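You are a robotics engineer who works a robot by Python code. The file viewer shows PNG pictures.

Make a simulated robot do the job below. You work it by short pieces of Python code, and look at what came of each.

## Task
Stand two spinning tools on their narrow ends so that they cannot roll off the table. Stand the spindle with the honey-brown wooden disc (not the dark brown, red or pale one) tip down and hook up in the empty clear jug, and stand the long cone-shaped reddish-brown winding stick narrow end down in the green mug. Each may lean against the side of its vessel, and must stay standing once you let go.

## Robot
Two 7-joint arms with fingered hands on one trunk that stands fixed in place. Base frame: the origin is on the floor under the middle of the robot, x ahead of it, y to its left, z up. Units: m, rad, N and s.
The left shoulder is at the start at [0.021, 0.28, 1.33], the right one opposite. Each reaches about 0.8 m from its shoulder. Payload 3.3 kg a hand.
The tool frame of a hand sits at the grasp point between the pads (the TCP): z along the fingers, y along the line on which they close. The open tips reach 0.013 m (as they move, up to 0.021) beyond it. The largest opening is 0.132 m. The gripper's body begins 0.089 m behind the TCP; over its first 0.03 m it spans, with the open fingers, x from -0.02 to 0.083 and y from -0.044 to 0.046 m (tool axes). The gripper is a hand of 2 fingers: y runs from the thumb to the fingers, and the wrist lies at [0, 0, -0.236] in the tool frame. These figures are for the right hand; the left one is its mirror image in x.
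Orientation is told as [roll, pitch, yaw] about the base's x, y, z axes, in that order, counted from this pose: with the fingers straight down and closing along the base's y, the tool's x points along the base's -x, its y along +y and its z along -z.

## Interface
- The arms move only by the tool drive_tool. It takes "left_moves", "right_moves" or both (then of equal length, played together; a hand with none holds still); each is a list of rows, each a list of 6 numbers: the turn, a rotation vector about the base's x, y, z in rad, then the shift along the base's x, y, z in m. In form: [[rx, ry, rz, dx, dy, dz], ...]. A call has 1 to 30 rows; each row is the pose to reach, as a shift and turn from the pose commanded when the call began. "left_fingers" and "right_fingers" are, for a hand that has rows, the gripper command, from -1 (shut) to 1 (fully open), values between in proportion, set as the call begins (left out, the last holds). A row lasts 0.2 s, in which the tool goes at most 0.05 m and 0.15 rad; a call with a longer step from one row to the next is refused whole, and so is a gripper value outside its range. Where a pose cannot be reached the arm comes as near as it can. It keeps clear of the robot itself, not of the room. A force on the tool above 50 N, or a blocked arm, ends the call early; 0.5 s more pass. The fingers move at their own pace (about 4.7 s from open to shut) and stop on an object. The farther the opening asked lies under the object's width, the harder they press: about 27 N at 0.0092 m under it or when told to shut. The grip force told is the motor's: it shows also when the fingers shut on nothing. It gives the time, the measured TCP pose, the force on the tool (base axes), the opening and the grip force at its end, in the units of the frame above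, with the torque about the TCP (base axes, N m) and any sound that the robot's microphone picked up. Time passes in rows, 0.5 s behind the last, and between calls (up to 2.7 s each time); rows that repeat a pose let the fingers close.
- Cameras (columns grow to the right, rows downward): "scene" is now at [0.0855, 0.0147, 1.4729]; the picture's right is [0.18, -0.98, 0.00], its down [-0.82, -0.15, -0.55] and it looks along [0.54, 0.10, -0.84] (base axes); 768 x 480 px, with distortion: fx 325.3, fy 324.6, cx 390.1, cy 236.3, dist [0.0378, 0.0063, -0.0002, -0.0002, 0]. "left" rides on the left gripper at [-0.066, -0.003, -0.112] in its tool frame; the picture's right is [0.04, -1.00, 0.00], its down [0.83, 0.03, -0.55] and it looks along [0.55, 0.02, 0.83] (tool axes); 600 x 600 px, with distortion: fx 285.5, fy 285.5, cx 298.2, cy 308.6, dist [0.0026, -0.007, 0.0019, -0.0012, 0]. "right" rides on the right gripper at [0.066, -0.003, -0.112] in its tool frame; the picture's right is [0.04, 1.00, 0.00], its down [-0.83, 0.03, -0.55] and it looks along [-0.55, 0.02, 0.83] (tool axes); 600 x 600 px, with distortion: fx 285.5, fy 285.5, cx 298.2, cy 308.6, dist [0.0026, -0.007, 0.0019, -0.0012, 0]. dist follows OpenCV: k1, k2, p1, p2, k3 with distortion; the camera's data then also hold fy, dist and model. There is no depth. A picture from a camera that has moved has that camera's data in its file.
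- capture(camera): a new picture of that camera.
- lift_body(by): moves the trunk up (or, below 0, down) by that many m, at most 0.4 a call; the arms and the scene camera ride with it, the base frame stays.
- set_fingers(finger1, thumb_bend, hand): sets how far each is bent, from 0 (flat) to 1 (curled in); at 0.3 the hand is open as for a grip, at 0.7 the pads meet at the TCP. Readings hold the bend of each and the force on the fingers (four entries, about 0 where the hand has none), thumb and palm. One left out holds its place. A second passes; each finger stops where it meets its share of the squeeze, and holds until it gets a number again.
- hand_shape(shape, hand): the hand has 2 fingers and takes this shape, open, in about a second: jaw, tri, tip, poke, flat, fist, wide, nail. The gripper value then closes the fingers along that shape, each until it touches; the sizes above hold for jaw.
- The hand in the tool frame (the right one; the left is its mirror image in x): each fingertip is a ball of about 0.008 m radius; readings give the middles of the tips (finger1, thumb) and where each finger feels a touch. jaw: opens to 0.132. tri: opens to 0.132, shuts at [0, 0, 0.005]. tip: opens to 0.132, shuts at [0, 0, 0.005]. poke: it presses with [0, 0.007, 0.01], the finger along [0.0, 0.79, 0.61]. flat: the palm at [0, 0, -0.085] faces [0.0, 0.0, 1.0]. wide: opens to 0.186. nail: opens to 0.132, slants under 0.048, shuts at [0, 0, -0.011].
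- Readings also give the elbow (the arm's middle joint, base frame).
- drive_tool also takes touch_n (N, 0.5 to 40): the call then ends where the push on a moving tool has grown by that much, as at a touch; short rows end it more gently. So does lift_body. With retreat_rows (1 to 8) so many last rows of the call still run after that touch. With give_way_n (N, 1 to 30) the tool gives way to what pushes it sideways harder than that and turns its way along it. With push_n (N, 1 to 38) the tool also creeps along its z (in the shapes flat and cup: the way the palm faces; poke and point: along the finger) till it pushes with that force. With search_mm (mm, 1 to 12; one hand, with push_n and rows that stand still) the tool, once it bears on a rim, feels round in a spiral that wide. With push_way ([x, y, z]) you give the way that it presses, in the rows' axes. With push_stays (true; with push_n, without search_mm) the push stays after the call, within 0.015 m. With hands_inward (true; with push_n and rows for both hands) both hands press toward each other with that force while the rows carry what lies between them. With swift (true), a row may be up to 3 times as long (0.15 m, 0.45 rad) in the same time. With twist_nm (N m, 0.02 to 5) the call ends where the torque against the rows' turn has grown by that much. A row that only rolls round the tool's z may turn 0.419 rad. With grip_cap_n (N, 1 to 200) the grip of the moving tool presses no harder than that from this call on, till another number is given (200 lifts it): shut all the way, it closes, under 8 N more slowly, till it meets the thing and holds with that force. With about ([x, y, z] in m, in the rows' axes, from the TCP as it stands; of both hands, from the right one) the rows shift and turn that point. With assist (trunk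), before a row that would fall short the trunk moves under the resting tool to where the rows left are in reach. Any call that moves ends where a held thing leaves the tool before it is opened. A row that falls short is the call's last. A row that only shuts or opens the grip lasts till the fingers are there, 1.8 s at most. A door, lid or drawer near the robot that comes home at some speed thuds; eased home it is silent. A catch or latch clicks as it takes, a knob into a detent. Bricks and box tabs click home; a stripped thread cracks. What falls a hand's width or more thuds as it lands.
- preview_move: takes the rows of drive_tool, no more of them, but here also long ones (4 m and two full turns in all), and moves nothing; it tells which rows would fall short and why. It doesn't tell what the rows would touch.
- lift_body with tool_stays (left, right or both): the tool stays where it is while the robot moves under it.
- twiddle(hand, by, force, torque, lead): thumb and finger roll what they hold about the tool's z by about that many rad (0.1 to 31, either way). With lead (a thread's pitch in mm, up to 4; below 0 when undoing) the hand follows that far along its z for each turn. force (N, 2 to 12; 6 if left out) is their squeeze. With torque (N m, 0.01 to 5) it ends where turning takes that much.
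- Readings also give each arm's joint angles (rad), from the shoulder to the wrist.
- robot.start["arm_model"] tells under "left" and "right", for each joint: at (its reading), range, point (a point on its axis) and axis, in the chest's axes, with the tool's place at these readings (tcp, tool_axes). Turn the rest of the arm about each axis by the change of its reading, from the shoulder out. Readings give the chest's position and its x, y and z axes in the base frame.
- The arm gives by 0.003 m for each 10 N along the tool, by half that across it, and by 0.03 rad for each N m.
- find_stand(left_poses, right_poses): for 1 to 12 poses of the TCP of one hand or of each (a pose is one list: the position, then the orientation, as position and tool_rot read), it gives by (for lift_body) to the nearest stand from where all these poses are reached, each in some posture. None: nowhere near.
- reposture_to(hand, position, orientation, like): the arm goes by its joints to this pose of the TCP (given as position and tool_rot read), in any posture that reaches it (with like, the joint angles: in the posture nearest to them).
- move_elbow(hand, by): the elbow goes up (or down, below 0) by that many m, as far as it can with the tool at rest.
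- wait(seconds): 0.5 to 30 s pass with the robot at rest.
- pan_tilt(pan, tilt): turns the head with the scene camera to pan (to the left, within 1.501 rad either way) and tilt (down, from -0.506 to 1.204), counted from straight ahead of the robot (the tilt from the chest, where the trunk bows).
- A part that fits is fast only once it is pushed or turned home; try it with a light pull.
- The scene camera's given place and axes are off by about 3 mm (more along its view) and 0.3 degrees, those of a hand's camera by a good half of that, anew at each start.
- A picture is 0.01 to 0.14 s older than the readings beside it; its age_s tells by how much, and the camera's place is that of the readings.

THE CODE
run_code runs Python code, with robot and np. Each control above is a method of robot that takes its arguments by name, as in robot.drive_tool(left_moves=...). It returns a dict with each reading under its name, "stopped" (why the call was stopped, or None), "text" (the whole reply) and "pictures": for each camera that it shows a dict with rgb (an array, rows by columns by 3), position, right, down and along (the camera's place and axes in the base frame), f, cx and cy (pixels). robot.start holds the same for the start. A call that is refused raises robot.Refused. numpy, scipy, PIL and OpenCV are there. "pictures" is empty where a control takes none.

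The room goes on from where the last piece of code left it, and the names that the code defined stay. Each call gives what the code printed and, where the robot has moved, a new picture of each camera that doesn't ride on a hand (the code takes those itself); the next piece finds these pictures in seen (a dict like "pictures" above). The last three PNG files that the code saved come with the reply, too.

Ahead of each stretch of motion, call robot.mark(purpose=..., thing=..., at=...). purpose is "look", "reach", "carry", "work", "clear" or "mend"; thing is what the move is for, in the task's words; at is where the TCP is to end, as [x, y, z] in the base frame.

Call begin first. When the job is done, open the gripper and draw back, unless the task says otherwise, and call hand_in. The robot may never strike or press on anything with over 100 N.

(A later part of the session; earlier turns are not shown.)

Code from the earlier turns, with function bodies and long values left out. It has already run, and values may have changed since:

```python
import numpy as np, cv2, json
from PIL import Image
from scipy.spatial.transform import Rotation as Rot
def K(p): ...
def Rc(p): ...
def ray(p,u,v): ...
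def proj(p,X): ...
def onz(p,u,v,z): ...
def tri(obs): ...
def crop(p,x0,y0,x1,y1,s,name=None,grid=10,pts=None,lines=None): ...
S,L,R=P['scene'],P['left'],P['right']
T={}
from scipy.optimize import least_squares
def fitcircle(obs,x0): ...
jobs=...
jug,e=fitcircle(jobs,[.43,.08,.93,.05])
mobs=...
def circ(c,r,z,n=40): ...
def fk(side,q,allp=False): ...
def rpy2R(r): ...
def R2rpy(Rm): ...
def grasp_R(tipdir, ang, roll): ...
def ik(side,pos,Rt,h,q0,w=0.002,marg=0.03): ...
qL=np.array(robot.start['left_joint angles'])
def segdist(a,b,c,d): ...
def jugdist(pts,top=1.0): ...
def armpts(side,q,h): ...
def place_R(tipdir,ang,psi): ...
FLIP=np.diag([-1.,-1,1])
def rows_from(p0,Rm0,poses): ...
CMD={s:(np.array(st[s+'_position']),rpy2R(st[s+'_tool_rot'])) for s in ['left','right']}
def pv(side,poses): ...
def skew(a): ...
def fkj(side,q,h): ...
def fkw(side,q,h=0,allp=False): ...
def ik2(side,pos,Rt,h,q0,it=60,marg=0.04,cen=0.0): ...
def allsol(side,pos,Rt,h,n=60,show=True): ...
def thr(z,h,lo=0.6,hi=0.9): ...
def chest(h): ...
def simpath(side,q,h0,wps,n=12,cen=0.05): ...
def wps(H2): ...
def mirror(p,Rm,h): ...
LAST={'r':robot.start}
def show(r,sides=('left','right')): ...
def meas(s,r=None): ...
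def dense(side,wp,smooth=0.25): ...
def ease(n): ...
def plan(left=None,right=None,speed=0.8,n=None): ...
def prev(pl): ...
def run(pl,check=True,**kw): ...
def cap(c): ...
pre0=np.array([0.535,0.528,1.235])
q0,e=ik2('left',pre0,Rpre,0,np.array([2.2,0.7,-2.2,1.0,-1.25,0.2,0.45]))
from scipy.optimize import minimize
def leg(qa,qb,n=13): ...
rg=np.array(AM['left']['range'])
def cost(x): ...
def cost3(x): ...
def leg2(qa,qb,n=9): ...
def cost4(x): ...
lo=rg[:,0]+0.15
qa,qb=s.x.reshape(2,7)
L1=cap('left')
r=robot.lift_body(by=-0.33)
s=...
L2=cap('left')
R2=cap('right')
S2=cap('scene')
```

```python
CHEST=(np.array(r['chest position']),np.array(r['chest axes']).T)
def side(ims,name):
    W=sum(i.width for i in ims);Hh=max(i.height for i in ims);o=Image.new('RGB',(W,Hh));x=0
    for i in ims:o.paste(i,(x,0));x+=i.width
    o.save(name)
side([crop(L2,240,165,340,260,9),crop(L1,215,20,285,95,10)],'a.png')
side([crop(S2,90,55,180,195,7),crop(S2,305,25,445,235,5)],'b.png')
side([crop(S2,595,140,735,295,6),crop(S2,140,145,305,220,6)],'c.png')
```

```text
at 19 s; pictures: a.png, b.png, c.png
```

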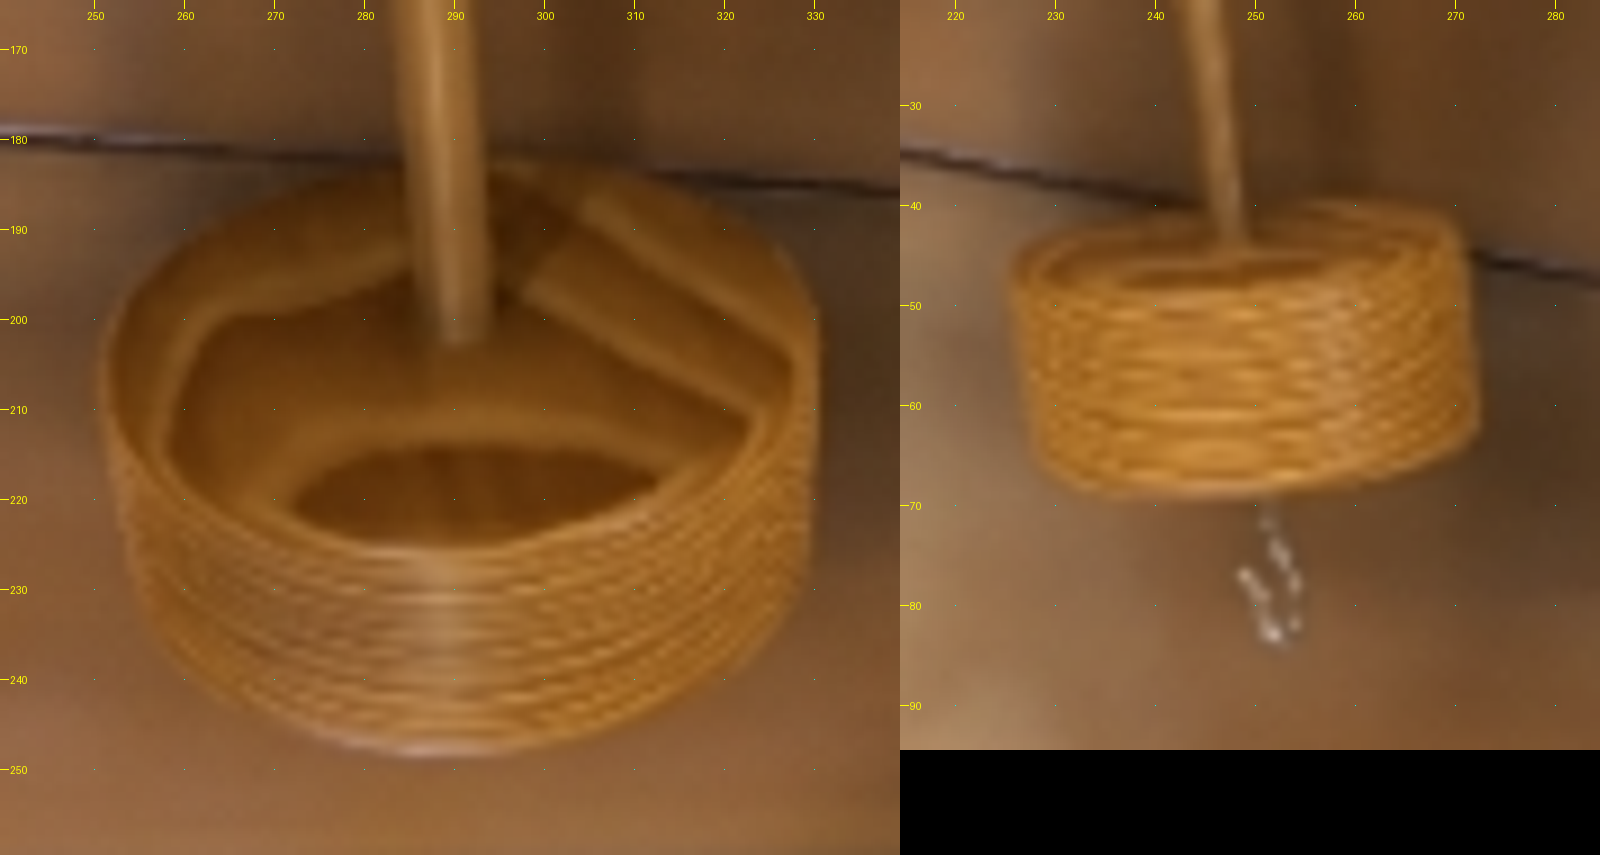

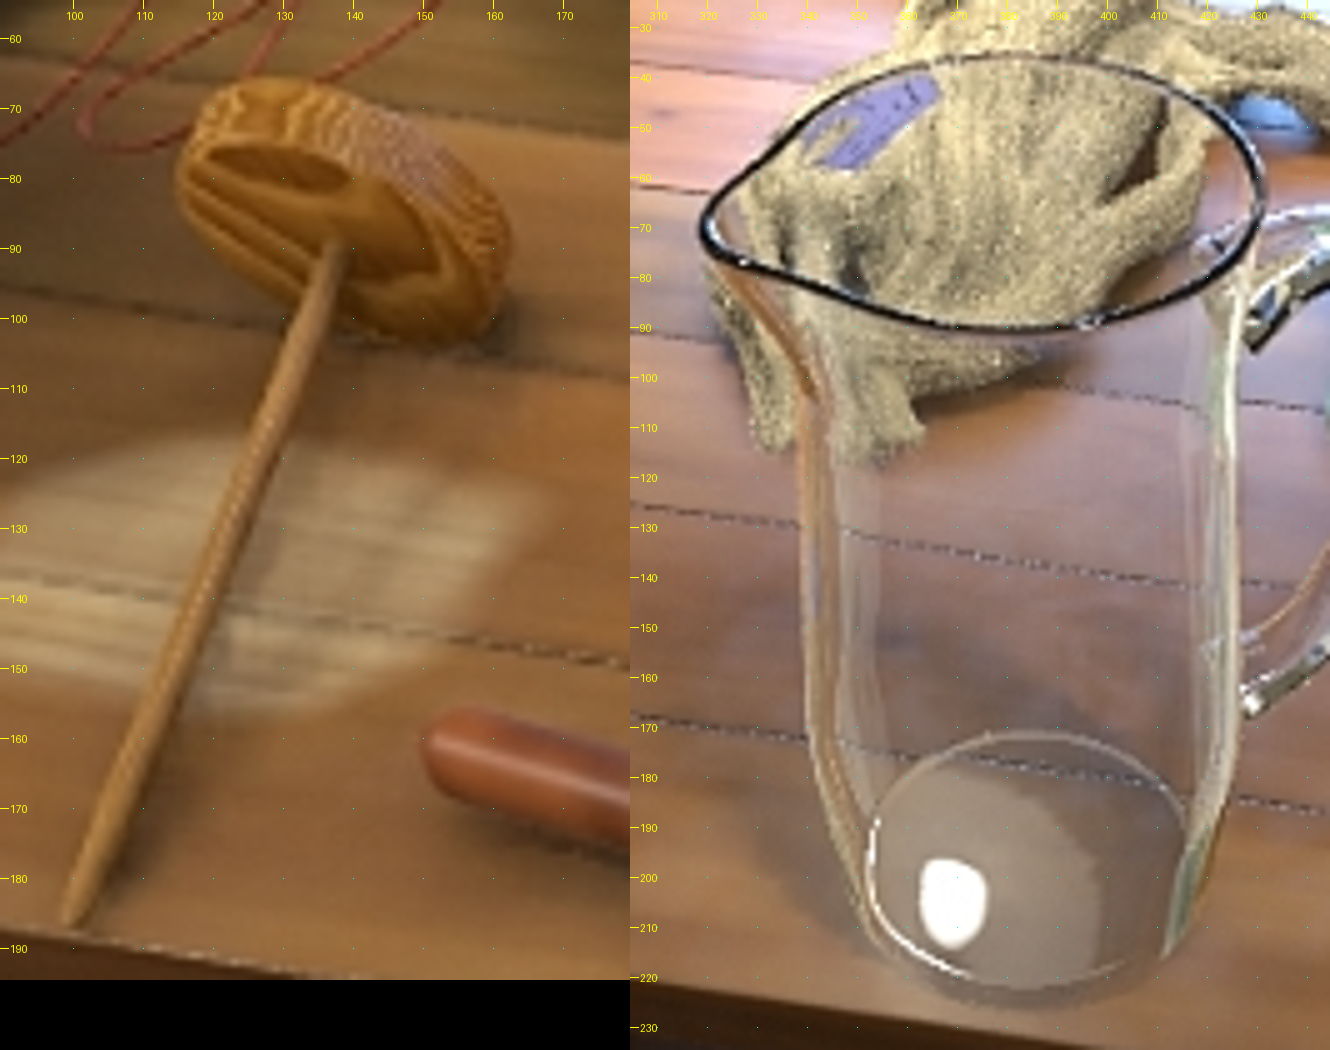

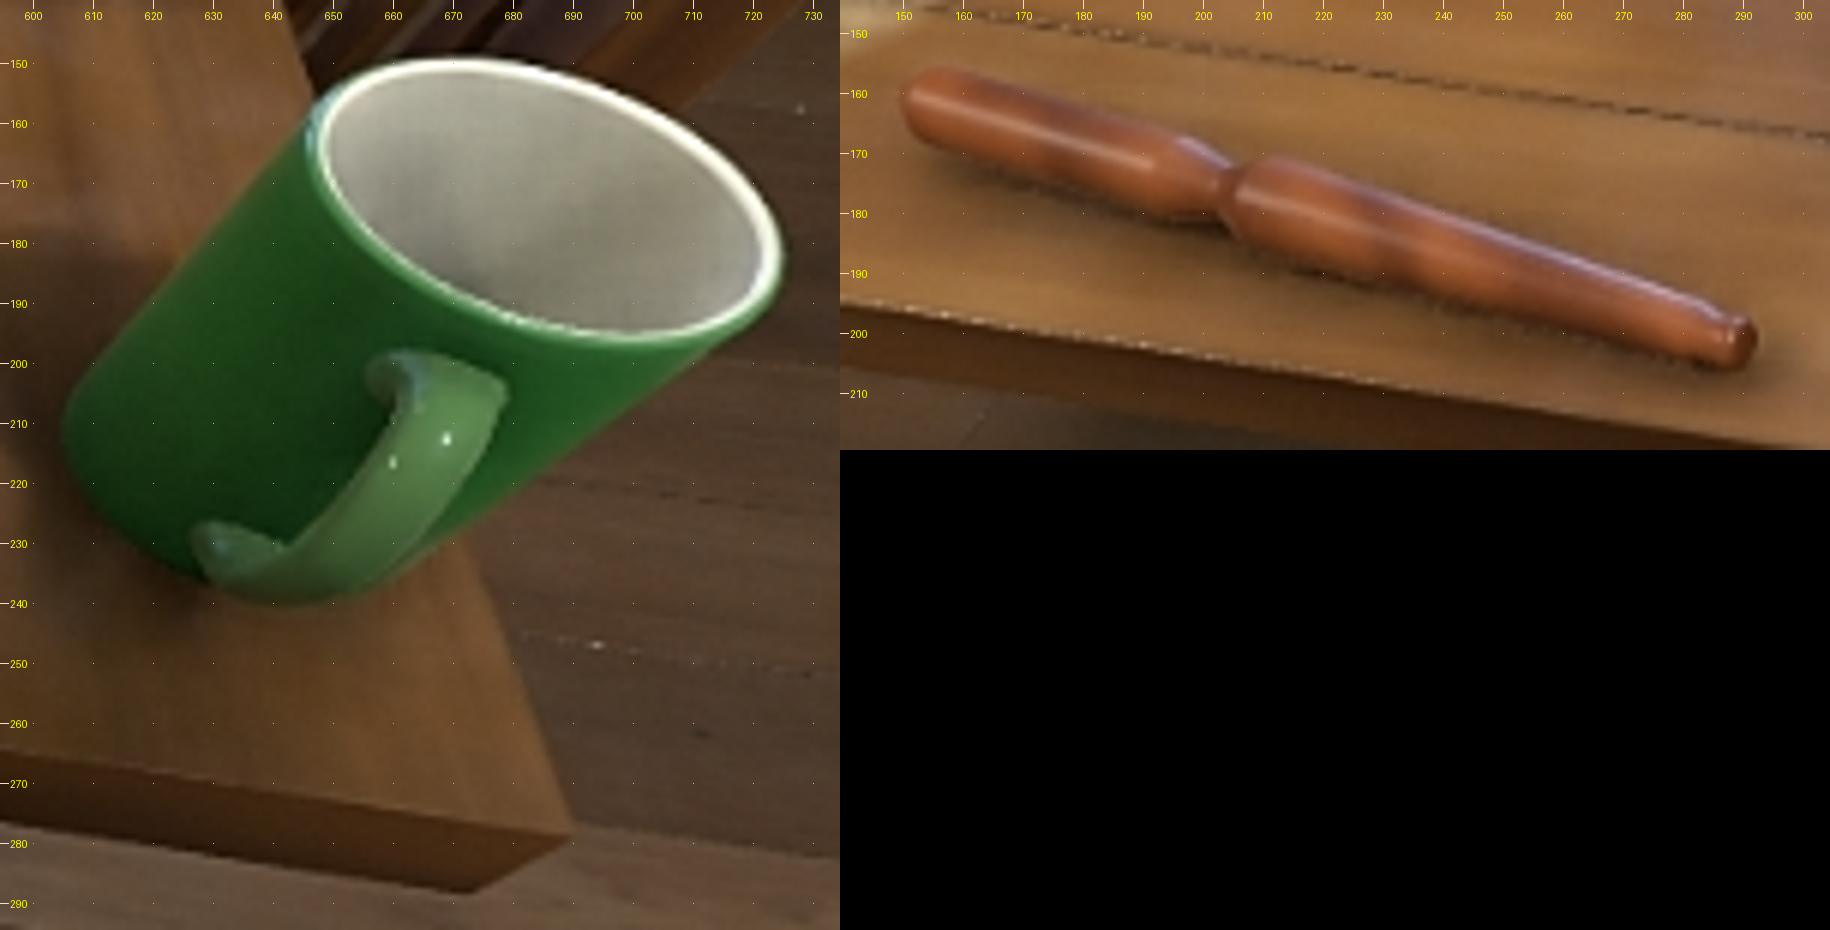

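```python
V={'S':(S,0),'S2':(S2,0),'L':(L,1),'L1':(L1,1),'L2':(L2,1),'R':(R,2),'R2':(R2,2)}
def corr(p,c):
    q=dict(p);M=Rc(p);q['position']=np.array(p['position'])+M.T@c[:3]
    M2=Rot.from_rotvec(c[3:]).as_matrix()@M;q['right'],q['down'],q['along']=M2;return q
PO={'sp_tip':[('S',212.3,267.5),('L',228,167),('R',557,231),('S2',99.7,186.5)],
'sp_disc':[('S',227,196.5),('L',174,29.5),('R',538.5,325),('S2',137.3,89.5),('L2',289.8,200.5),('L1',247.5,44.3)],
'st_fat':[('S',242,250),('L',253.7,135.3),('R',520,258.5),('S2',150,160.8)],
'st_neck':[('S',278,261),('L',305.5,140.3),('R',475,251),('S2',204.5,177)],
'st_tip':[('S',331.8,278),('L',381,149),('R',404.5,237),('S2',291.3,202)],
'corner':[('S',567.5,330),('R',117.5,211),('S2',690,278.7)],
'box1':[('S',152,227.3),('L',106.5,123),('L2',553,43.5)],
'box2':[('S',177.5,192),('L2',442.5,200),('L1',351.5,69)]}
CO={'jug':[('S',jobs[0][1]),('L',jobs[1][1][:-1]),('R',jobs[2][1]),('S2',[(365,37.5),(383,35.7),(400,37.7),(415,44),(426,53),(430.5,64),(426,76),(412,85.5),(385,90.3),(368,89)])],
'mug':[('S',mobs[0][1]),('R',mobs[1][1]),('S2',[(671,150),(686,152),(701,158),(715,167.5),(723,181),(719,190.5),(710,195),(699,196),(680,192.5),(665,185.5),(653,175),(648,163),(652,155.5),(660,151.3)])]}
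names=list(PO)
X0=np.r_[np.zeros(18),np.concatenate([tri([(V[a][0],b,c) for a,b,c in PO[k]])[0] for k in names]),jug,[.462,-.277,.852,.037]]
def fba(x):
    C=x[:18].reshape(3,6);W={k:corr(p,C[i]) for k,(p,i) in V.items()}
    r=list((C/np.array([[.003,.003,.005,.005,.005,.005],[.002,.002,.003,.003,.003,.003],[.002,.002,.003,.003,.003,.003]])).ravel())
    for i,k in enumerate(names):
        for a,uu,vv in PO[k]: r+=list((proj(W[a],x[18+3*i:21+3*i])[0]-[uu,vv])/0.8)
    for j,k in enumerate(CO):
        c=x[18+3*len(names)+4*j:][:4]
        for a,uvs in CO[k]:
            for uu,vv in uvs:
                X=onz(W[a],uu,vv,c[2]);r.append((np.hypot(*(X[:2]-c[:2]))-c[3])/0.0013)
    return np.array(r)
s=least_squares(fba,X0);x=s.x;CC=x[:18].reshape(3,6);print(CC.round(4),np.sqrt((s.fun**2).mean()),abs(s.fun).max())
for i,k in enumerate(names):T[k]=x[18+3*i:21+3*i];print(k,T[k].round(4))
jug=x[-8:-4];mug=x[-4:];print('jug',jug,'mug',mug)
W={k:corr(p,CC[i]) for k,(p,i) in V.items()}
def capc(c): return corr(cap(c),CC[['scene','left','right'].index(c)])
u=T['sp_disc']-T['sp_tip'];print(np.linalg.norm(u));u/=np.linalg.norm(u);print(u)
def circ3(c,n,r,k=48):
    a=np.cross(n,[0.01,0.02,1]);a/=np.linalg.norm(a);b=np.cross(n,a);t=np.linspace(0,2*np.pi,k)[:,None];return c+r*(np.cos(t)*a+np.sin(t)*b)
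# disc silhouette fit
sil={'L2':[(250.5,207),(254,195),(265,187),(278,183),(305,182.5),(320,188),(330.7,203),(329.7,225),(324,238),(310,246),(290,248.7),(270,245),(256,234),(252,220)],
'L1':[(225.3,47),(227,62),(232,68.5),(245,69.5),(260,67.8),(272.3,61),(271,46),(262,39.5),(235,41.5)],
'S2':[(114.3,79),(118,69),(128,65.5),(140,68),(152,75),(162.5,89),(159,100),(148,103.7),(124,93)],
'L':[(146,16),(155,36),(193,21),(185,3),(165,6)]}
def fd(x):
    c=x[:3];n=c-T['sp_tip'];n/=np.linalg.norm(n);Pp=np.vstack([circ3(c-n*x[4]/2,n,x[3],90),circ3(c+n*x[4]/2,n,x[3],90)]);r=[]
    from scipy.spatial import ConvexHull
    for k,uvs in sil.items():
        E=ConvexHull(proj(W[k],Pp)).equations
        r+=list((np.array(uvs)@E[:,:2].T+E[:,2]).max(1))
    return r
s=least_squares(fd,np.r_[T['sp_disc']+0.011*u,0.034,0.023]);print(s.x,s.fun.round(1))
dc=s.x[:3];DR,DT=s.x[3:];u=dc-T['sp_tip'];SPL=np.linalg.norm(u);u/=SPL;print(SPL,u)
fl=[(353,198),(358,183),(372,173.5),(388,171.5),(403,176),(414,187),(410,214),(398,220),(372,219.5),(359,213)]
for z in [0.755,0.76,0.765,0.77]:
    X=np.array([onz(W['S2'],a,b,z) for a,b in fl]);print(z,least_squares(lambda x:np.hypot(X[:,0]-x[0],X[:,1]-x[1])-x[2],[.45,.08,.04]).x)
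```

```text
[[-0.0008 -0.0011 -0.0058  0.0007 -0.0014 -0.0021]
 [-0.0005  0.0026  0.0051  0.0007 -0.0016 -0.0007]
 [ 0.0006 -0.0006  0.0022 -0.0008  0.0004  0.0009]] 0.4551486511316178 1.6898522633107507
sp_tip [0.3775 0.5116 0.76  ]
sp_disc [0.5742 0.5529 0.7919]
st_fat [0.4296 0.4523 0.7762]
st_neck [0.4177 0.358  0.7726]
st_tip [0.3981 0.2149 0.7675]
corner [ 0.3746 -0.3279  0.7587]
box1 [0.4604 0.7182 0.7658]
box2 [0.5899 0.7257 0.7582]
jug [0.4374218  0.08131139 0.96888816 0.04908742] mug [ 0.46096905 -0.27912414  0.85457356  0.03758055]
0.20353256526692476
[0.96663912 0.20277148 0.15650092]
[0.58481585 0.55539053 0.79316497 0.03124583 0.02180425] [-0.5 -0.   0.3  0.1 -0.1 -0.7  0.3  0.4  0.9  0.7 -0.1 -0.6 -0.5  0.4  0.1  1.   0.2  0.1 -0.2 -0.2 -0.2  0.7  0.5 -0.5 -0.1 -0.5 -0.2 -0.4  0.2  0.1 -0.1
 -1.   0.1 -0.4  0.2 -0.4  0.1]
0.21448092670857247 [0.9666697  0.20408511 0.15459291]
0.755 [0.44585252 0.08169846 0.05124445]
0.76 [0.44167884 0.08082774 0.05059047]
0.765 [0.43750516 0.07995703 0.0499365 ]
0.77 [0.43333148 0.07908631 0.04928252]
at 19 s; pictures: none, as the robot has not moved
```

```python
H=CHEST
for ang,roll in [(95,10),(95,16),(97,10),(97,16),(100,5),(100,10),(100,16),(103,10)]:
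    Rg=grasp_R(-u,ang,roll)@FLIP;g=dc+0.002*u-0.009*Rg[:,2]
    pl=plan(left=[(g-0.06*Rg[:,2],Rg),(g,Rg)],speed=0.45)
    q,e=ik2('left',g,Rg,H,np.array(LAST['r']['left_joint angles']))
    print(ang,roll,len(pl['left']),q.round(2),round(e,4),prev(pl))
```

```text
95 10 8 [ 2.07  0.51 -2.53  0.65 -1.08  0.56  0.45] 0.0266 left hand would fall short: row 4, 5, 6, 7, 8 (row 4: joint 3 at its end (1 is at the shoulder); short by 0.007 m and 0.017 rad; another posture of the arm reaches the last pose; with assist the robot looks for a place from which the rows are in reach)
left fingertips at the last pose, as now bent (base frame): [[0.603, 0.483, 0.784], [0.569, 0.625, 0.809]]
95 16 9 [ 2.03  0.44 -2.53  0.59 -1.15  0.49  0.43] 0.0236 left hand would fall short: row 5, 6, 7, 8, 9 (row 5: joint 3 at its end (1 is at the shoulder); short by 0.01 m and 0.035 rad; another posture of the arm reaches the last pose; with assist the robot looks for a place from which the rows are in reach)
left fingertips at the last pose, as now bent (base frame): [[0.604, 0.484, 0.777], [0.568, 0.623, 0.817]]
97 10 8 [ 2.01  0.47 -2.53  0.5  -1.11  0.6   0.37] 0.0125 left hand would fall short: row 5, 6, 7, 8 (row 5: joint 3 at its end (1 is at the shoulder); short by 0.011 m and 0.017 rad; another posture of the arm reaches the last pose; with assist the robot looks for a place from which the rows are in reach)
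left fingertips at the last pose, as now bent (base frame): [[0.603, 0.483, 0.784], [0.569, 0.625, 0.809]]
97 16 8 [ 1.98  0.4  -2.53  0.45 -1.17  0.52  0.36] 0.009 left hand would fall short: row 6, 7, 8 (row 6: joint 3 at its end (1 is at the shoulder); short by 0.022 m and 0.0 rad; another posture of the arm reaches the last pose; with assist the robot looks for a place from which the rows are in reach)
left fingertips at the last pose, as now bent (base frame): [[0.604, 0.484, 0.777], [0.568, 0.623, 0.816]]
100 5 8 [ 1.96  0.47 -2.52  0.34 -1.09  0.72  0.29] 0.0 every row is in reach
left fingertips at the last pose, as now bent (base frame): [[0.602, 0.482, 0.79], [0.57, 0.627, 0.803]]
100 10 8 [ 1.95  0.45 -2.43  0.35 -1.17  0.56  0.25] 0.0001 every row is in reach
left fingertips at the last pose, as now bent (base frame): [[0.603, 0.483, 0.784], [0.569, 0.625, 0.809]]
100 16 8 [ 1.95  0.43 -2.35  0.39 -1.23  0.37  0.25] 0.0001 every row is in reach
left fingertips at the last pose, as now bent (base frame): [[0.604, 0.484, 0.776], [0.568, 0.623, 0.816]]
103 10 8 [ 2.02  0.62 -2.18  0.66 -1.19  0.23  0.29] 0.0001 every row is in reach
left fingertips at the last pose, as now bent (base frame): [[0.603, 0.482, 0.784], [0.569, 0.625, 0.809]]
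at 19 s; pictures: scene
```

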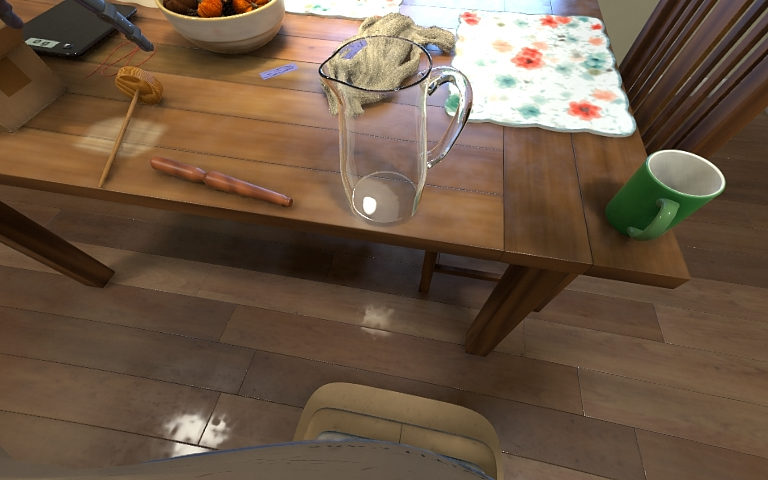

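```python
Rg=grasp_R(-u,101,11)@FLIP;g=dc+0.002*u-0.009*Rg[:,2]
robot.mark(purpose='reach',thing='spindle with the honey-brown disc',at=g.tolist())
r=run(plan(left=[(g-0.06*Rg[:,2],Rg),(g,Rg)],speed=0.4),left_fingers=0.33)
L3=capc('left');S3=capc('scene')
def spl(c,n): return [circ3(c-n*DT/2,n,DR),circ3(c+n*DT/2,n,DR),np.array([c,c-n*SPL])]
p,Rm=meas('left');tips=np.array(r['left_fingertips'])@Rm.T+p
print('disc in tool',Rm.T@(dc-p),Rm.T@u)
crop(L3,130,150,470,450,4,'a.png',grid=20,lines=spl(dc,u),pts=tips);crop(S3,60,10,240,200,6,'b.png',lines=spl(dc,u),pts=tips)
```

```text
t 21.9 stopped None
left [0.5851, 0.5531, 0.8006] [-0.201, 0.341, -2.971] F [0.2, 0.2, -0.2] M [-0.04, -0.01, -0.03] gap 0.0877 grip 0.1 
   q [2.032, 0.553, -2.269, 0.579, -1.211, 0.319, 0.284] elb [0.2956, 0.4153, 1.0658] ff [0.1, 0.0, 0.1, 0.0, 0.0, 0.0] tips [[0.0005, 0.0523, 0.0062], [-0.0004, -0.0515, 0.0059]]
left joints allow a turn about the tool's z of : [3.491, -2.967]
disc in tool [-0.00238393 -0.00085291  0.00736181] [0.98213794 0.00056303 0.18816149]
at 22 s; pictures: scene, a.png, b.png
```

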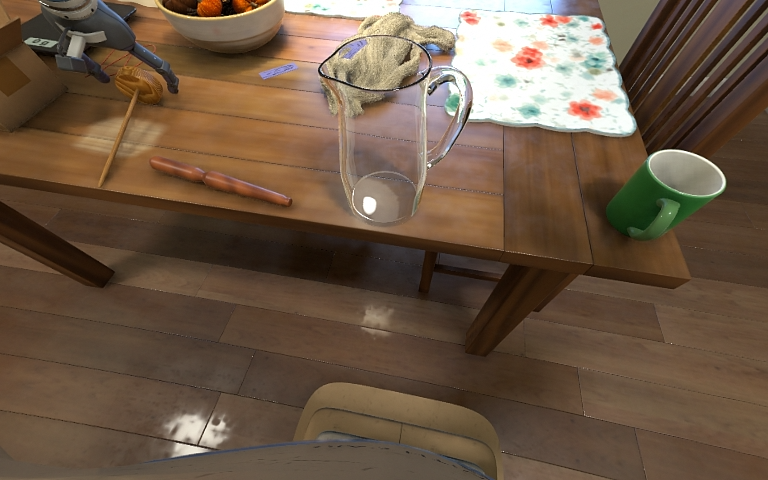

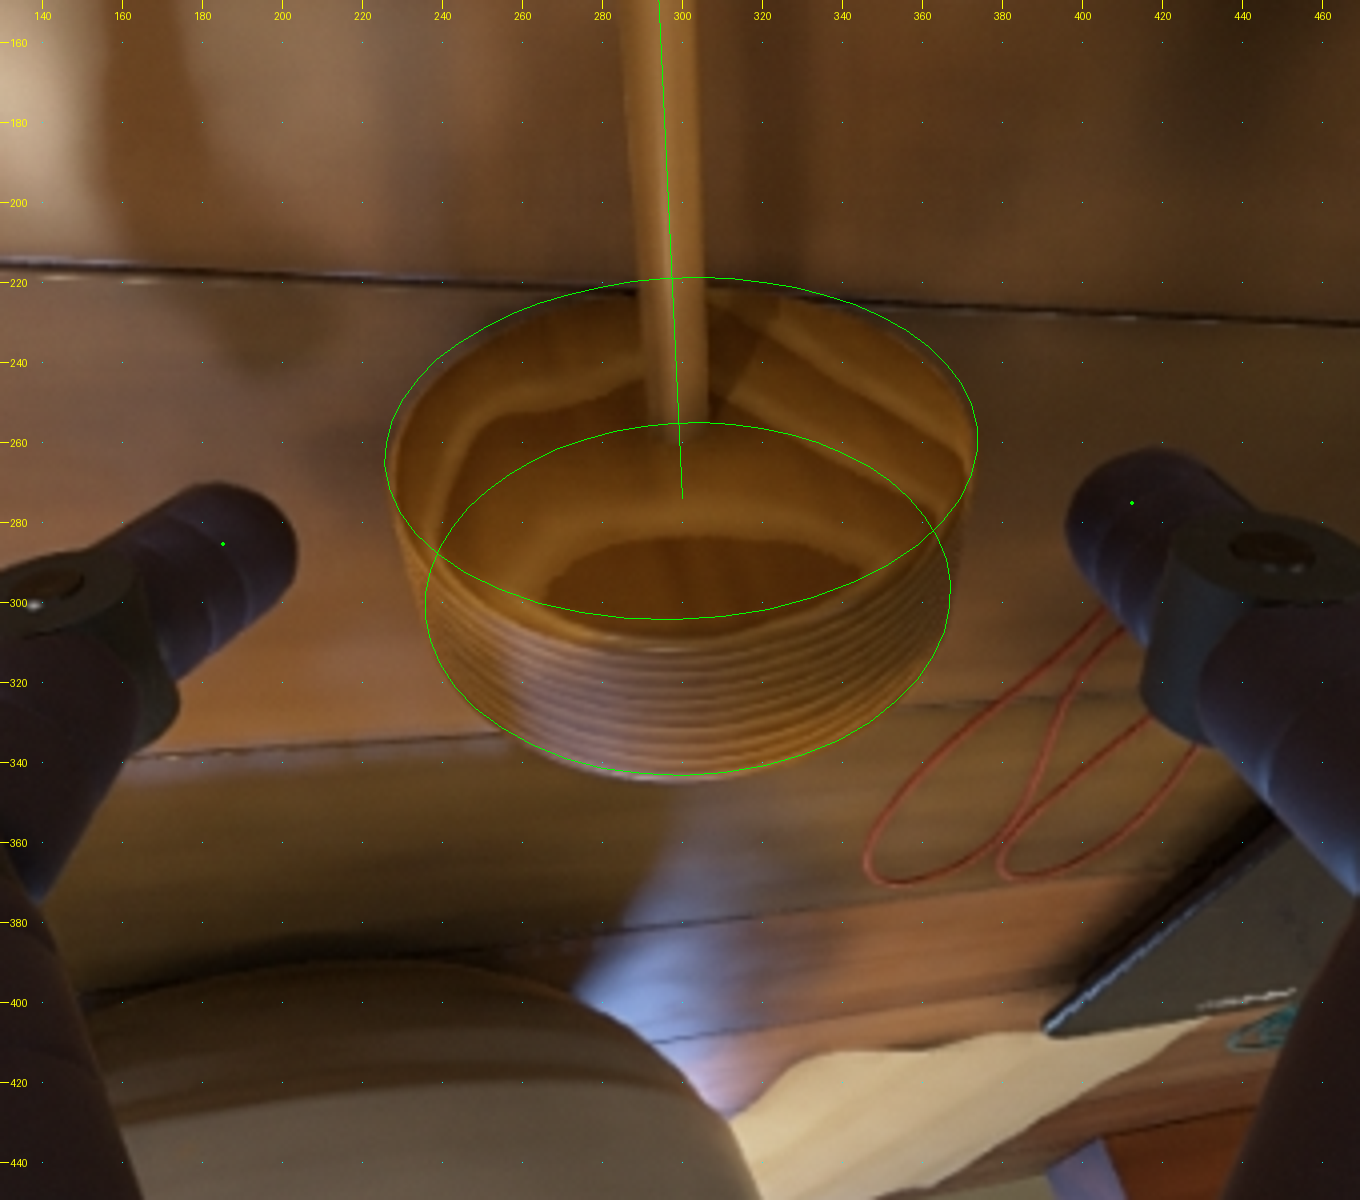

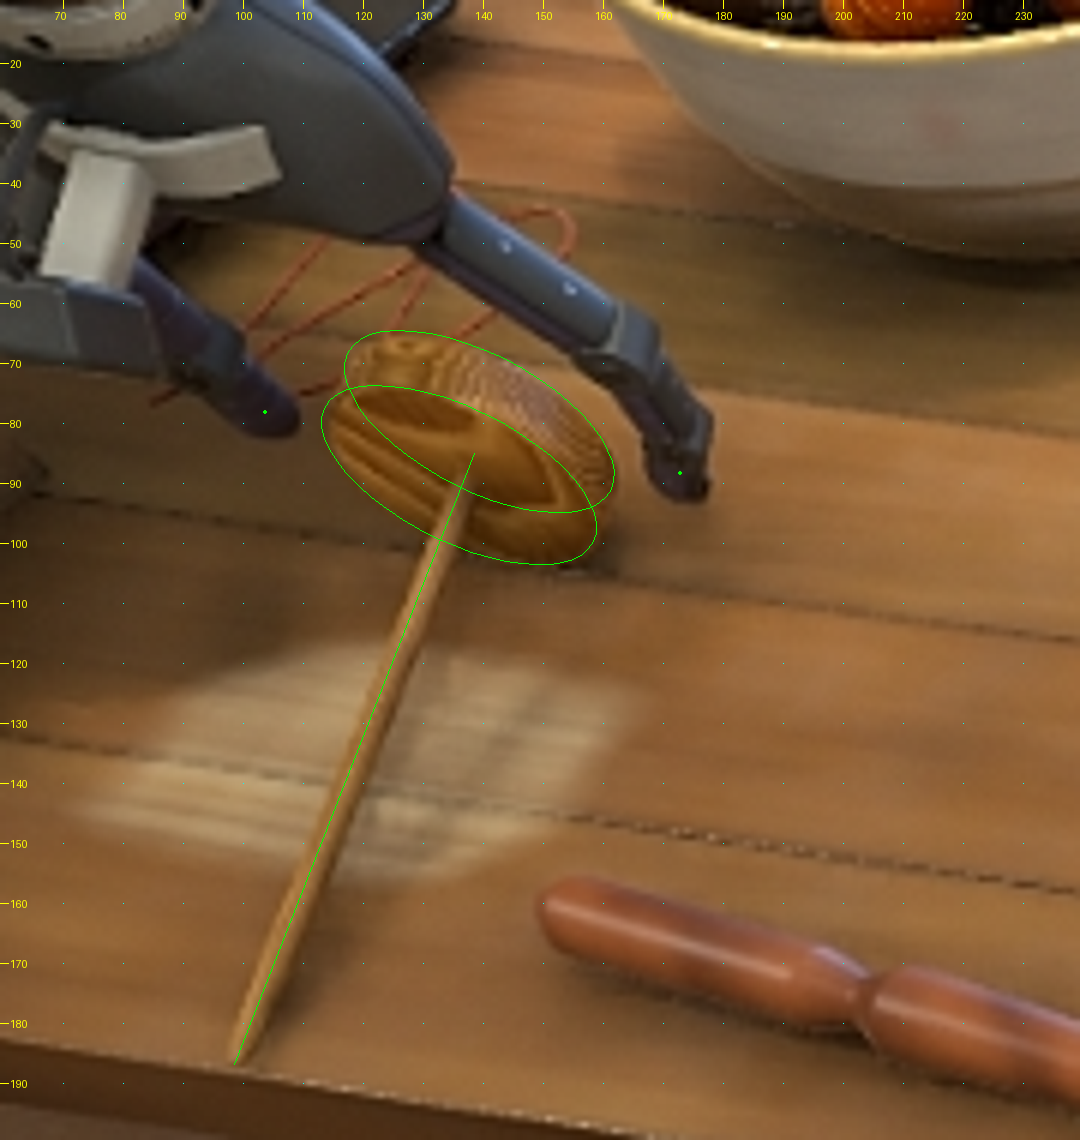

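```python
g2=g+0.003*Rg[:,2]+0.0005*u-0.0005*Rg[:,1]
robot.mark(purpose='reach',thing='spindle with the honey-brown disc',at=g2.tolist())
r=run({'left':[(g2,Rg)]*7},left_fingers=-1,grip_cap_n=16)
print(r['text'])
L4=capc('left');S4=capc('scene')
p,Rm=meas('left');tips=np.array(r['left_fingertips'])@Rm.T+p
dc_t=Rm.T@(dc-p);u_t=Rm.T@u;print('disc in tool',dc_t,u_t)
side([crop(L4,180,150,420,400,3,grid=20,lines=spl(dc,u),pts=tips),crop(S4,60,10,240,200,4,lines=spl(dc,u),pts=tips)],'a.png')
```

```text
t 23.8 stopped None
left [0.5852, 0.5523, 0.7982] [-0.199, 0.341, -2.971] F [0.7, -1.0, 0.5] M [-0.04, 0.0, -0.05] gap 0.0631 grip 0.0 
   q [2.023, 0.553, -2.269, 0.574, -1.204, 0.321, 0.283] elb [0.2919, 0.4155, 1.0659] ff [0.0, 0.0, 0.0, 0.1, 0.1, 0.0] tips [[0.0002, 0.0323, 0.0056], [-0.0003, -0.051, 0.0048]]
left_mean force : [-0.29, 0.24, 0.15]
right_mean force : [-0.1, 0.08, 0.08]
left joints allow a turn about the tool's z of : [3.491, -2.967]
clock: 23.8
left_position: [0.5852, 0.5523, 0.7982]
left_tool_rot: [-0.199, 0.341, -2.971]
left_force: [0.7, -1.0, 0.5]
left_mean force: [-0.29, 0.24, 0.15]
left_wrist_torque: [-0.04, 0.0, -0.05]
left_finger_gap: 0.0631
left_finger_force: 0.0
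left_shape: jaw
left_bend: [0.56, 0.46]
left_finger forces: [0.0, 0.0, 0.0, 0.1, 0.1, 0.0]
left_fingertips: [[0.0002, 0.0323, 0.0056], [-0.0003, -0.051, 0.0048]]
left_joint angles: [2.023, 0.553, -2.269, 0.574, -1.204, 0.321, 0.283]
left_elbow: [0.2919, 0.4155, 1.0659]
right_position: [0.3381, -0.1815, 1.0899]
right_tool_rot: [0.004, -1.046, 1.049]
right_force: [0.0, -1.2, -0.5]
right_mean force: [-0.1, 0.08, 0.08]
right_wrist_torque: [0.02, 0.01, 0.03]
right_finger_gap: 0.1317
right_finger_force: 0.1
right_shape: jaw
right_bend: [0.3, 0.3]
right_finger forces: [0.1, 0.1, 0.0, 0.0, 0.0, 0.1]
right_fingertips: [[0.0007, 0.0736, 0.0055], [0.0001, -0.0741, 0.0054]]
right_joint angles: [2.063, 1.098, -0.658, 2.215, -1.314, 0.585, 0.614]
right_elbow: [0.1752, -0.5329, 1.0736]
left joints allow a turn about the tool's z of: [3.491, -2.967]
trunk travel left (down, up): [-0.281, 0.48]
chest position: [0.0302, -0.0008, 0.9991]
chest axes: [[0.9922, 0.0, -0.1246], [0.0, 1.0, -0.0001], [0.1246, 0.0001, 0.9922]]
head pan, tilt: [0.183, 0.986]
disc in tool [-0.00154618 -0.00210178  0.00531435] [0.98213794 0.00018671 0.18816224]
at 24 s; pictures: scene, a.png
```

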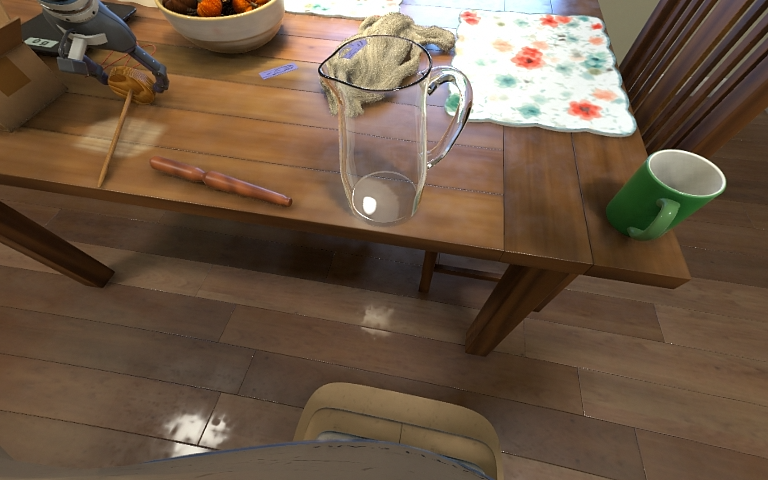

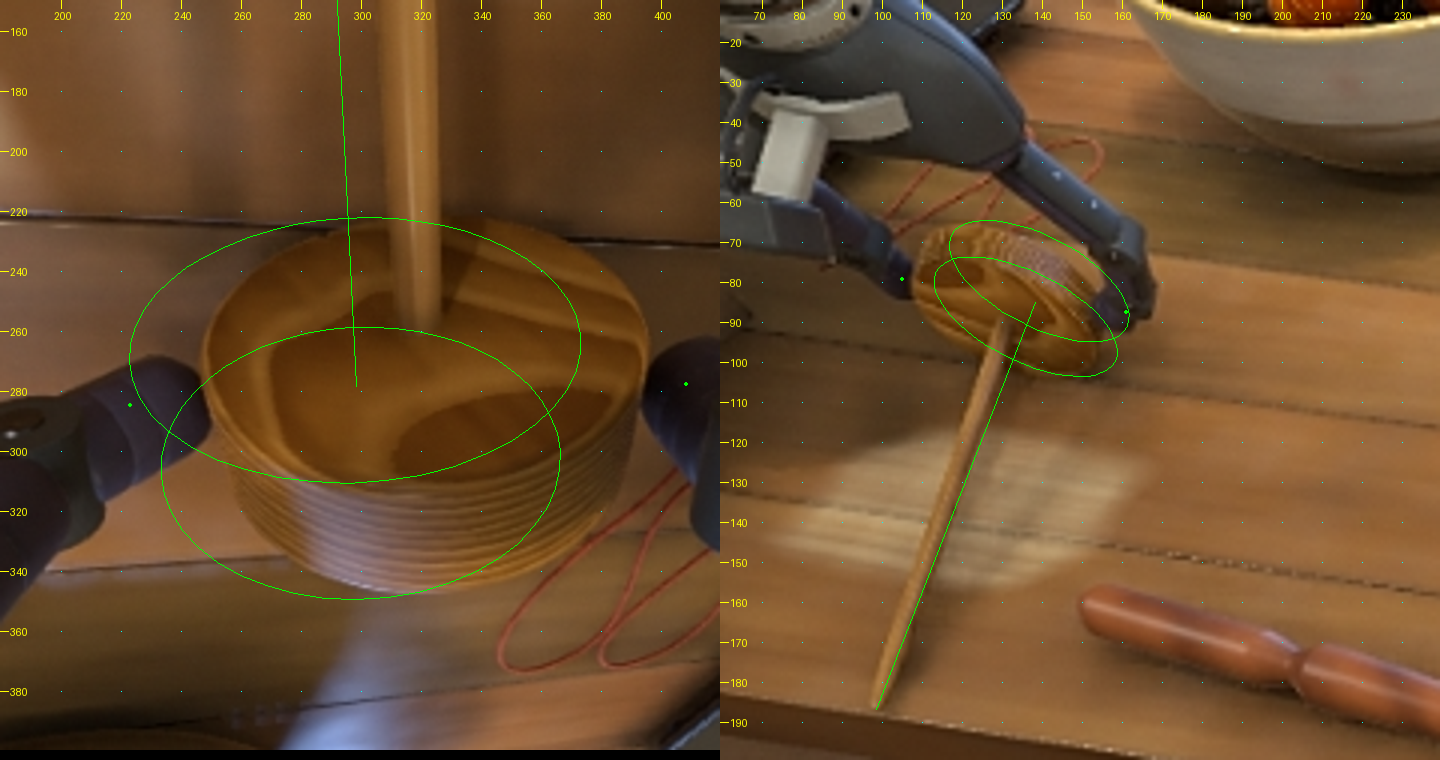

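```python
r=robot.capture(camera='left');print({k:v for k,v in r.items() if k not in('pictures','text')})
if r.get('left_finger_force',0)<8:
    r=robot.wait(seconds=1.0)
show(r,('left',));print(r['left_bend'])
L4=capc('left');S4=capc('scene')
p,Rm=meas('left');tips=np.array(r['left_fingertips'])@Rm.T+p
side([crop(L4,180,150,440,400,4,grid=20,pts=tips),crop(S4,80,40,190,200,6,pts=tips)],'a.png')
```

```text
{'stopped': None, 'taken': ''}
t 25.0 stopped None
left [0.5852, 0.5524, 0.7983] [-0.201, 0.341, -2.971] F [-0.5, 0.6, 0.8] M [0.02, -0.02, -0.02] gap 0.0559 grip 15.4 
   q [2.023, 0.553, -2.269, 0.574, -1.204, 0.321, 0.283] elb [0.2919, 0.4155, 1.0659] ff [15.8, 0.0, 0.1, 0.0, 16.2, 0.0] tips [[-0.0002, 0.0265, 0.0048], [-0.0001, -0.0473, 0.004]]
left_mean force : [-0.17, 0.23, 0.2]
left_touch : [[-0.0001, 0.0213, 0.0045], [0.0006, -0.0423, 0.0049]]
right_mean force : [-0.25, -0.04, 0.18]
[0.59, 0.48]
at 25 s; pictures: scene, a.png
```

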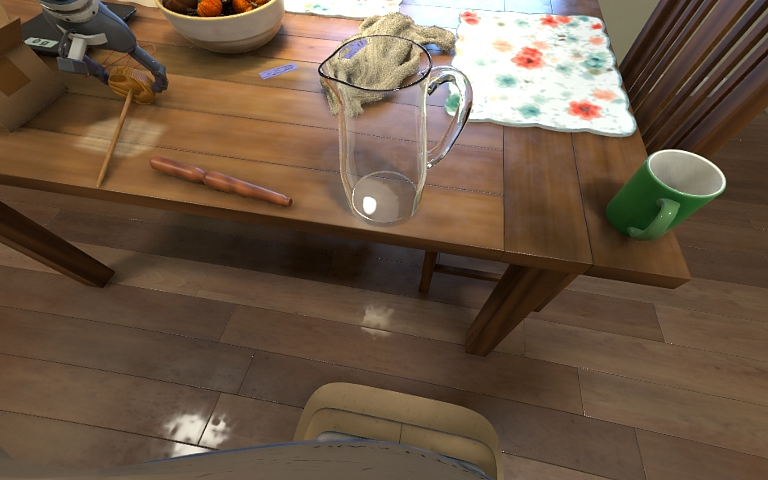

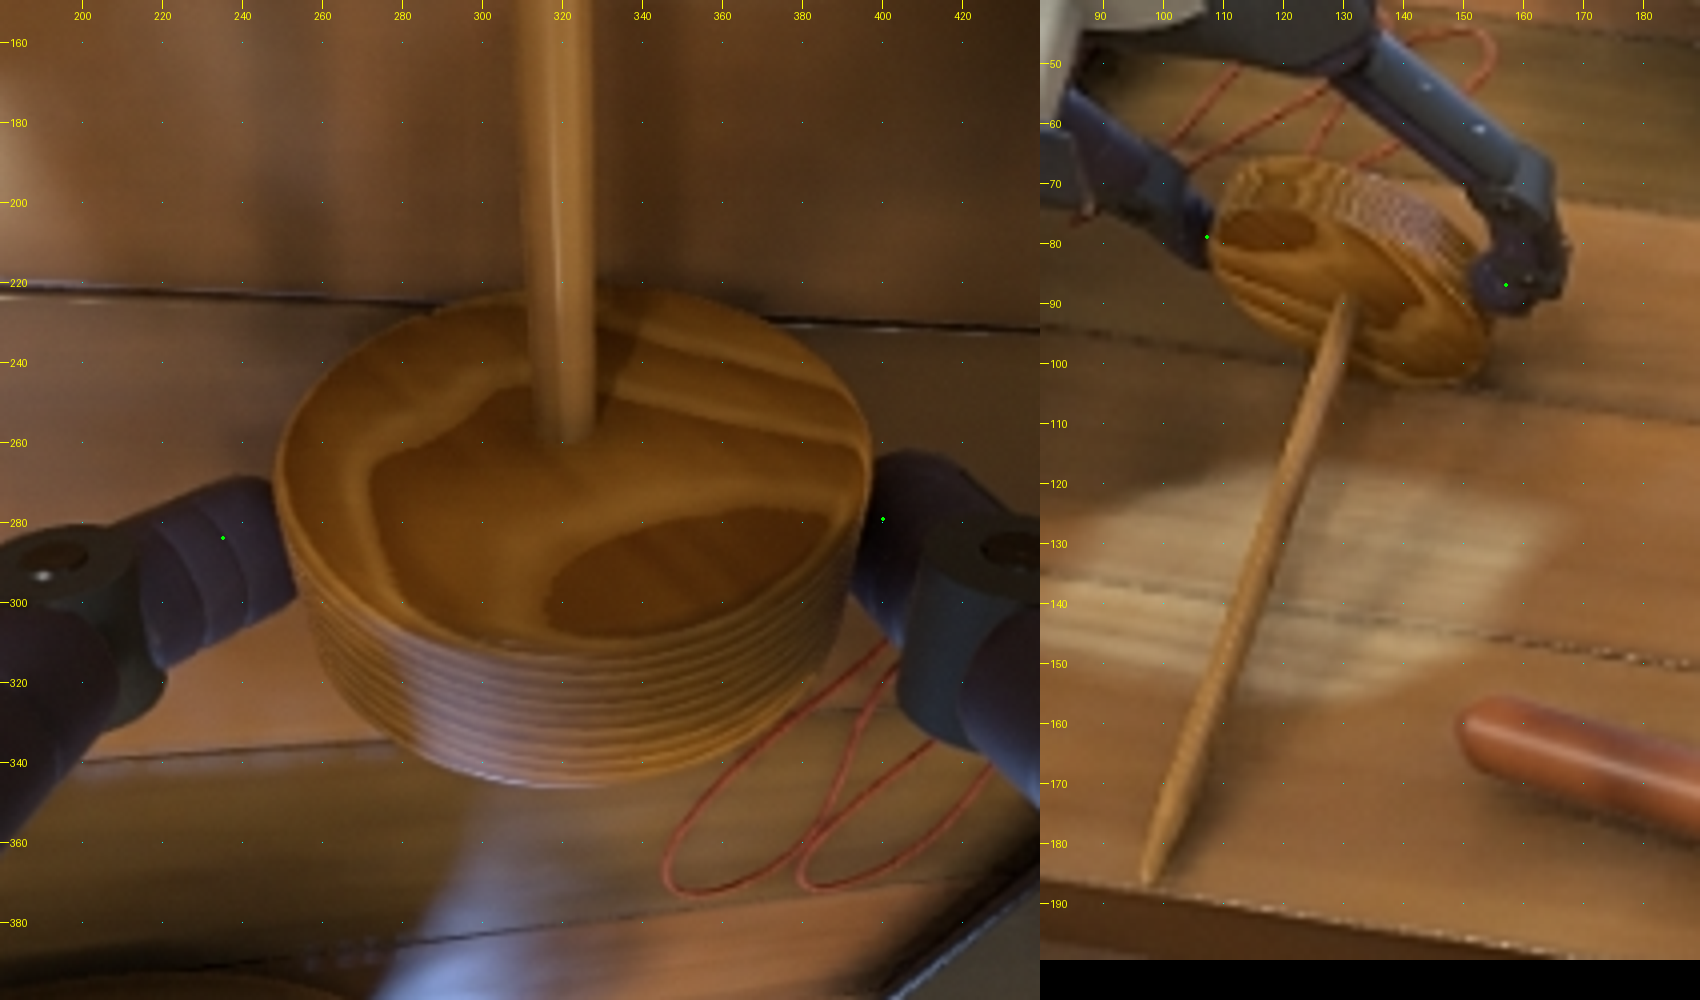

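```python
dc_t=np.array([-0.001,-0.0105,0.005]);tipw=onz(S4,98.3,186.3,0.760)
print(tipw);tip_t=Rm.T@(tipw-p);u_t=dc_t-tip_t;SPL=np.linalg.norm(u_t);u_t/=SPL;print(SPL,u_t)
DT=0.020
i0=crop(L4,180,150,440,400,3,grid=20,lines=spl(p+Rm@dc_t,Rm@u_t))
up=g2+[-0.045,-0.035,0.14];Rup=grasp_R(-u,112,8)@FLIP
robot.mark(purpose='carry',thing='spindle with the honey-brown disc',at=[0.44,0.085,0.98])
r=run(plan(left=[(g2+[-0.006,-0.004,0.04],Rg),(up,Rup)],speed=0.5));print(r.get('left_touch'))
L5=capc('left');S5=capc('scene');R5=capc('right')
p,Rm=meas('left');ln=spl(p+Rm@dc_t,Rm@u_t)
side([i0,crop(L5,180,150,440,400,3,grid=20,lines=ln)],'a.png')
side([crop(S5,0,0,240,200,4,grid=20,lines=ln),crop(R5,300,150,480,350,4,grid=20,lines=ln)],'b.png')
```

```text
[0.37844821 0.51292063 0.76      ]
0.21392504054370232 [ 0.98232468 -0.03452036  0.18397438]
t 27.9 stopped None
left [0.5409, 0.519, 0.9383] [-0.153, 0.532, -2.989] F [0.4, -0.5, 0.0] M [0.02, 0.0, 0.02] gap 0.0559 grip 16.4 
   q [2.52, 0.833, -2.173, 1.272, -1.377, 0.099, 0.536] elb [0.1996, 0.4772, 1.143] ff [15.7, 0.0, 0.1, 0.1, 15.6, 0.0] tips [[-0.0002, 0.0265, 0.0048], [-0.0001, -0.0473, 0.004]]
left_touch : [[0.0002, 0.0208, 0.0045], [-0.0004, -0.0414, 0.0047]]
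left joints allow a turn about the tool's z of : [3.665, -2.443]
[[0.0002, 0.0208, 0.0045], [-0.0004, -0.0414, 0.0047]]
at 28 s; pictures: scene, a.png, b.png
```

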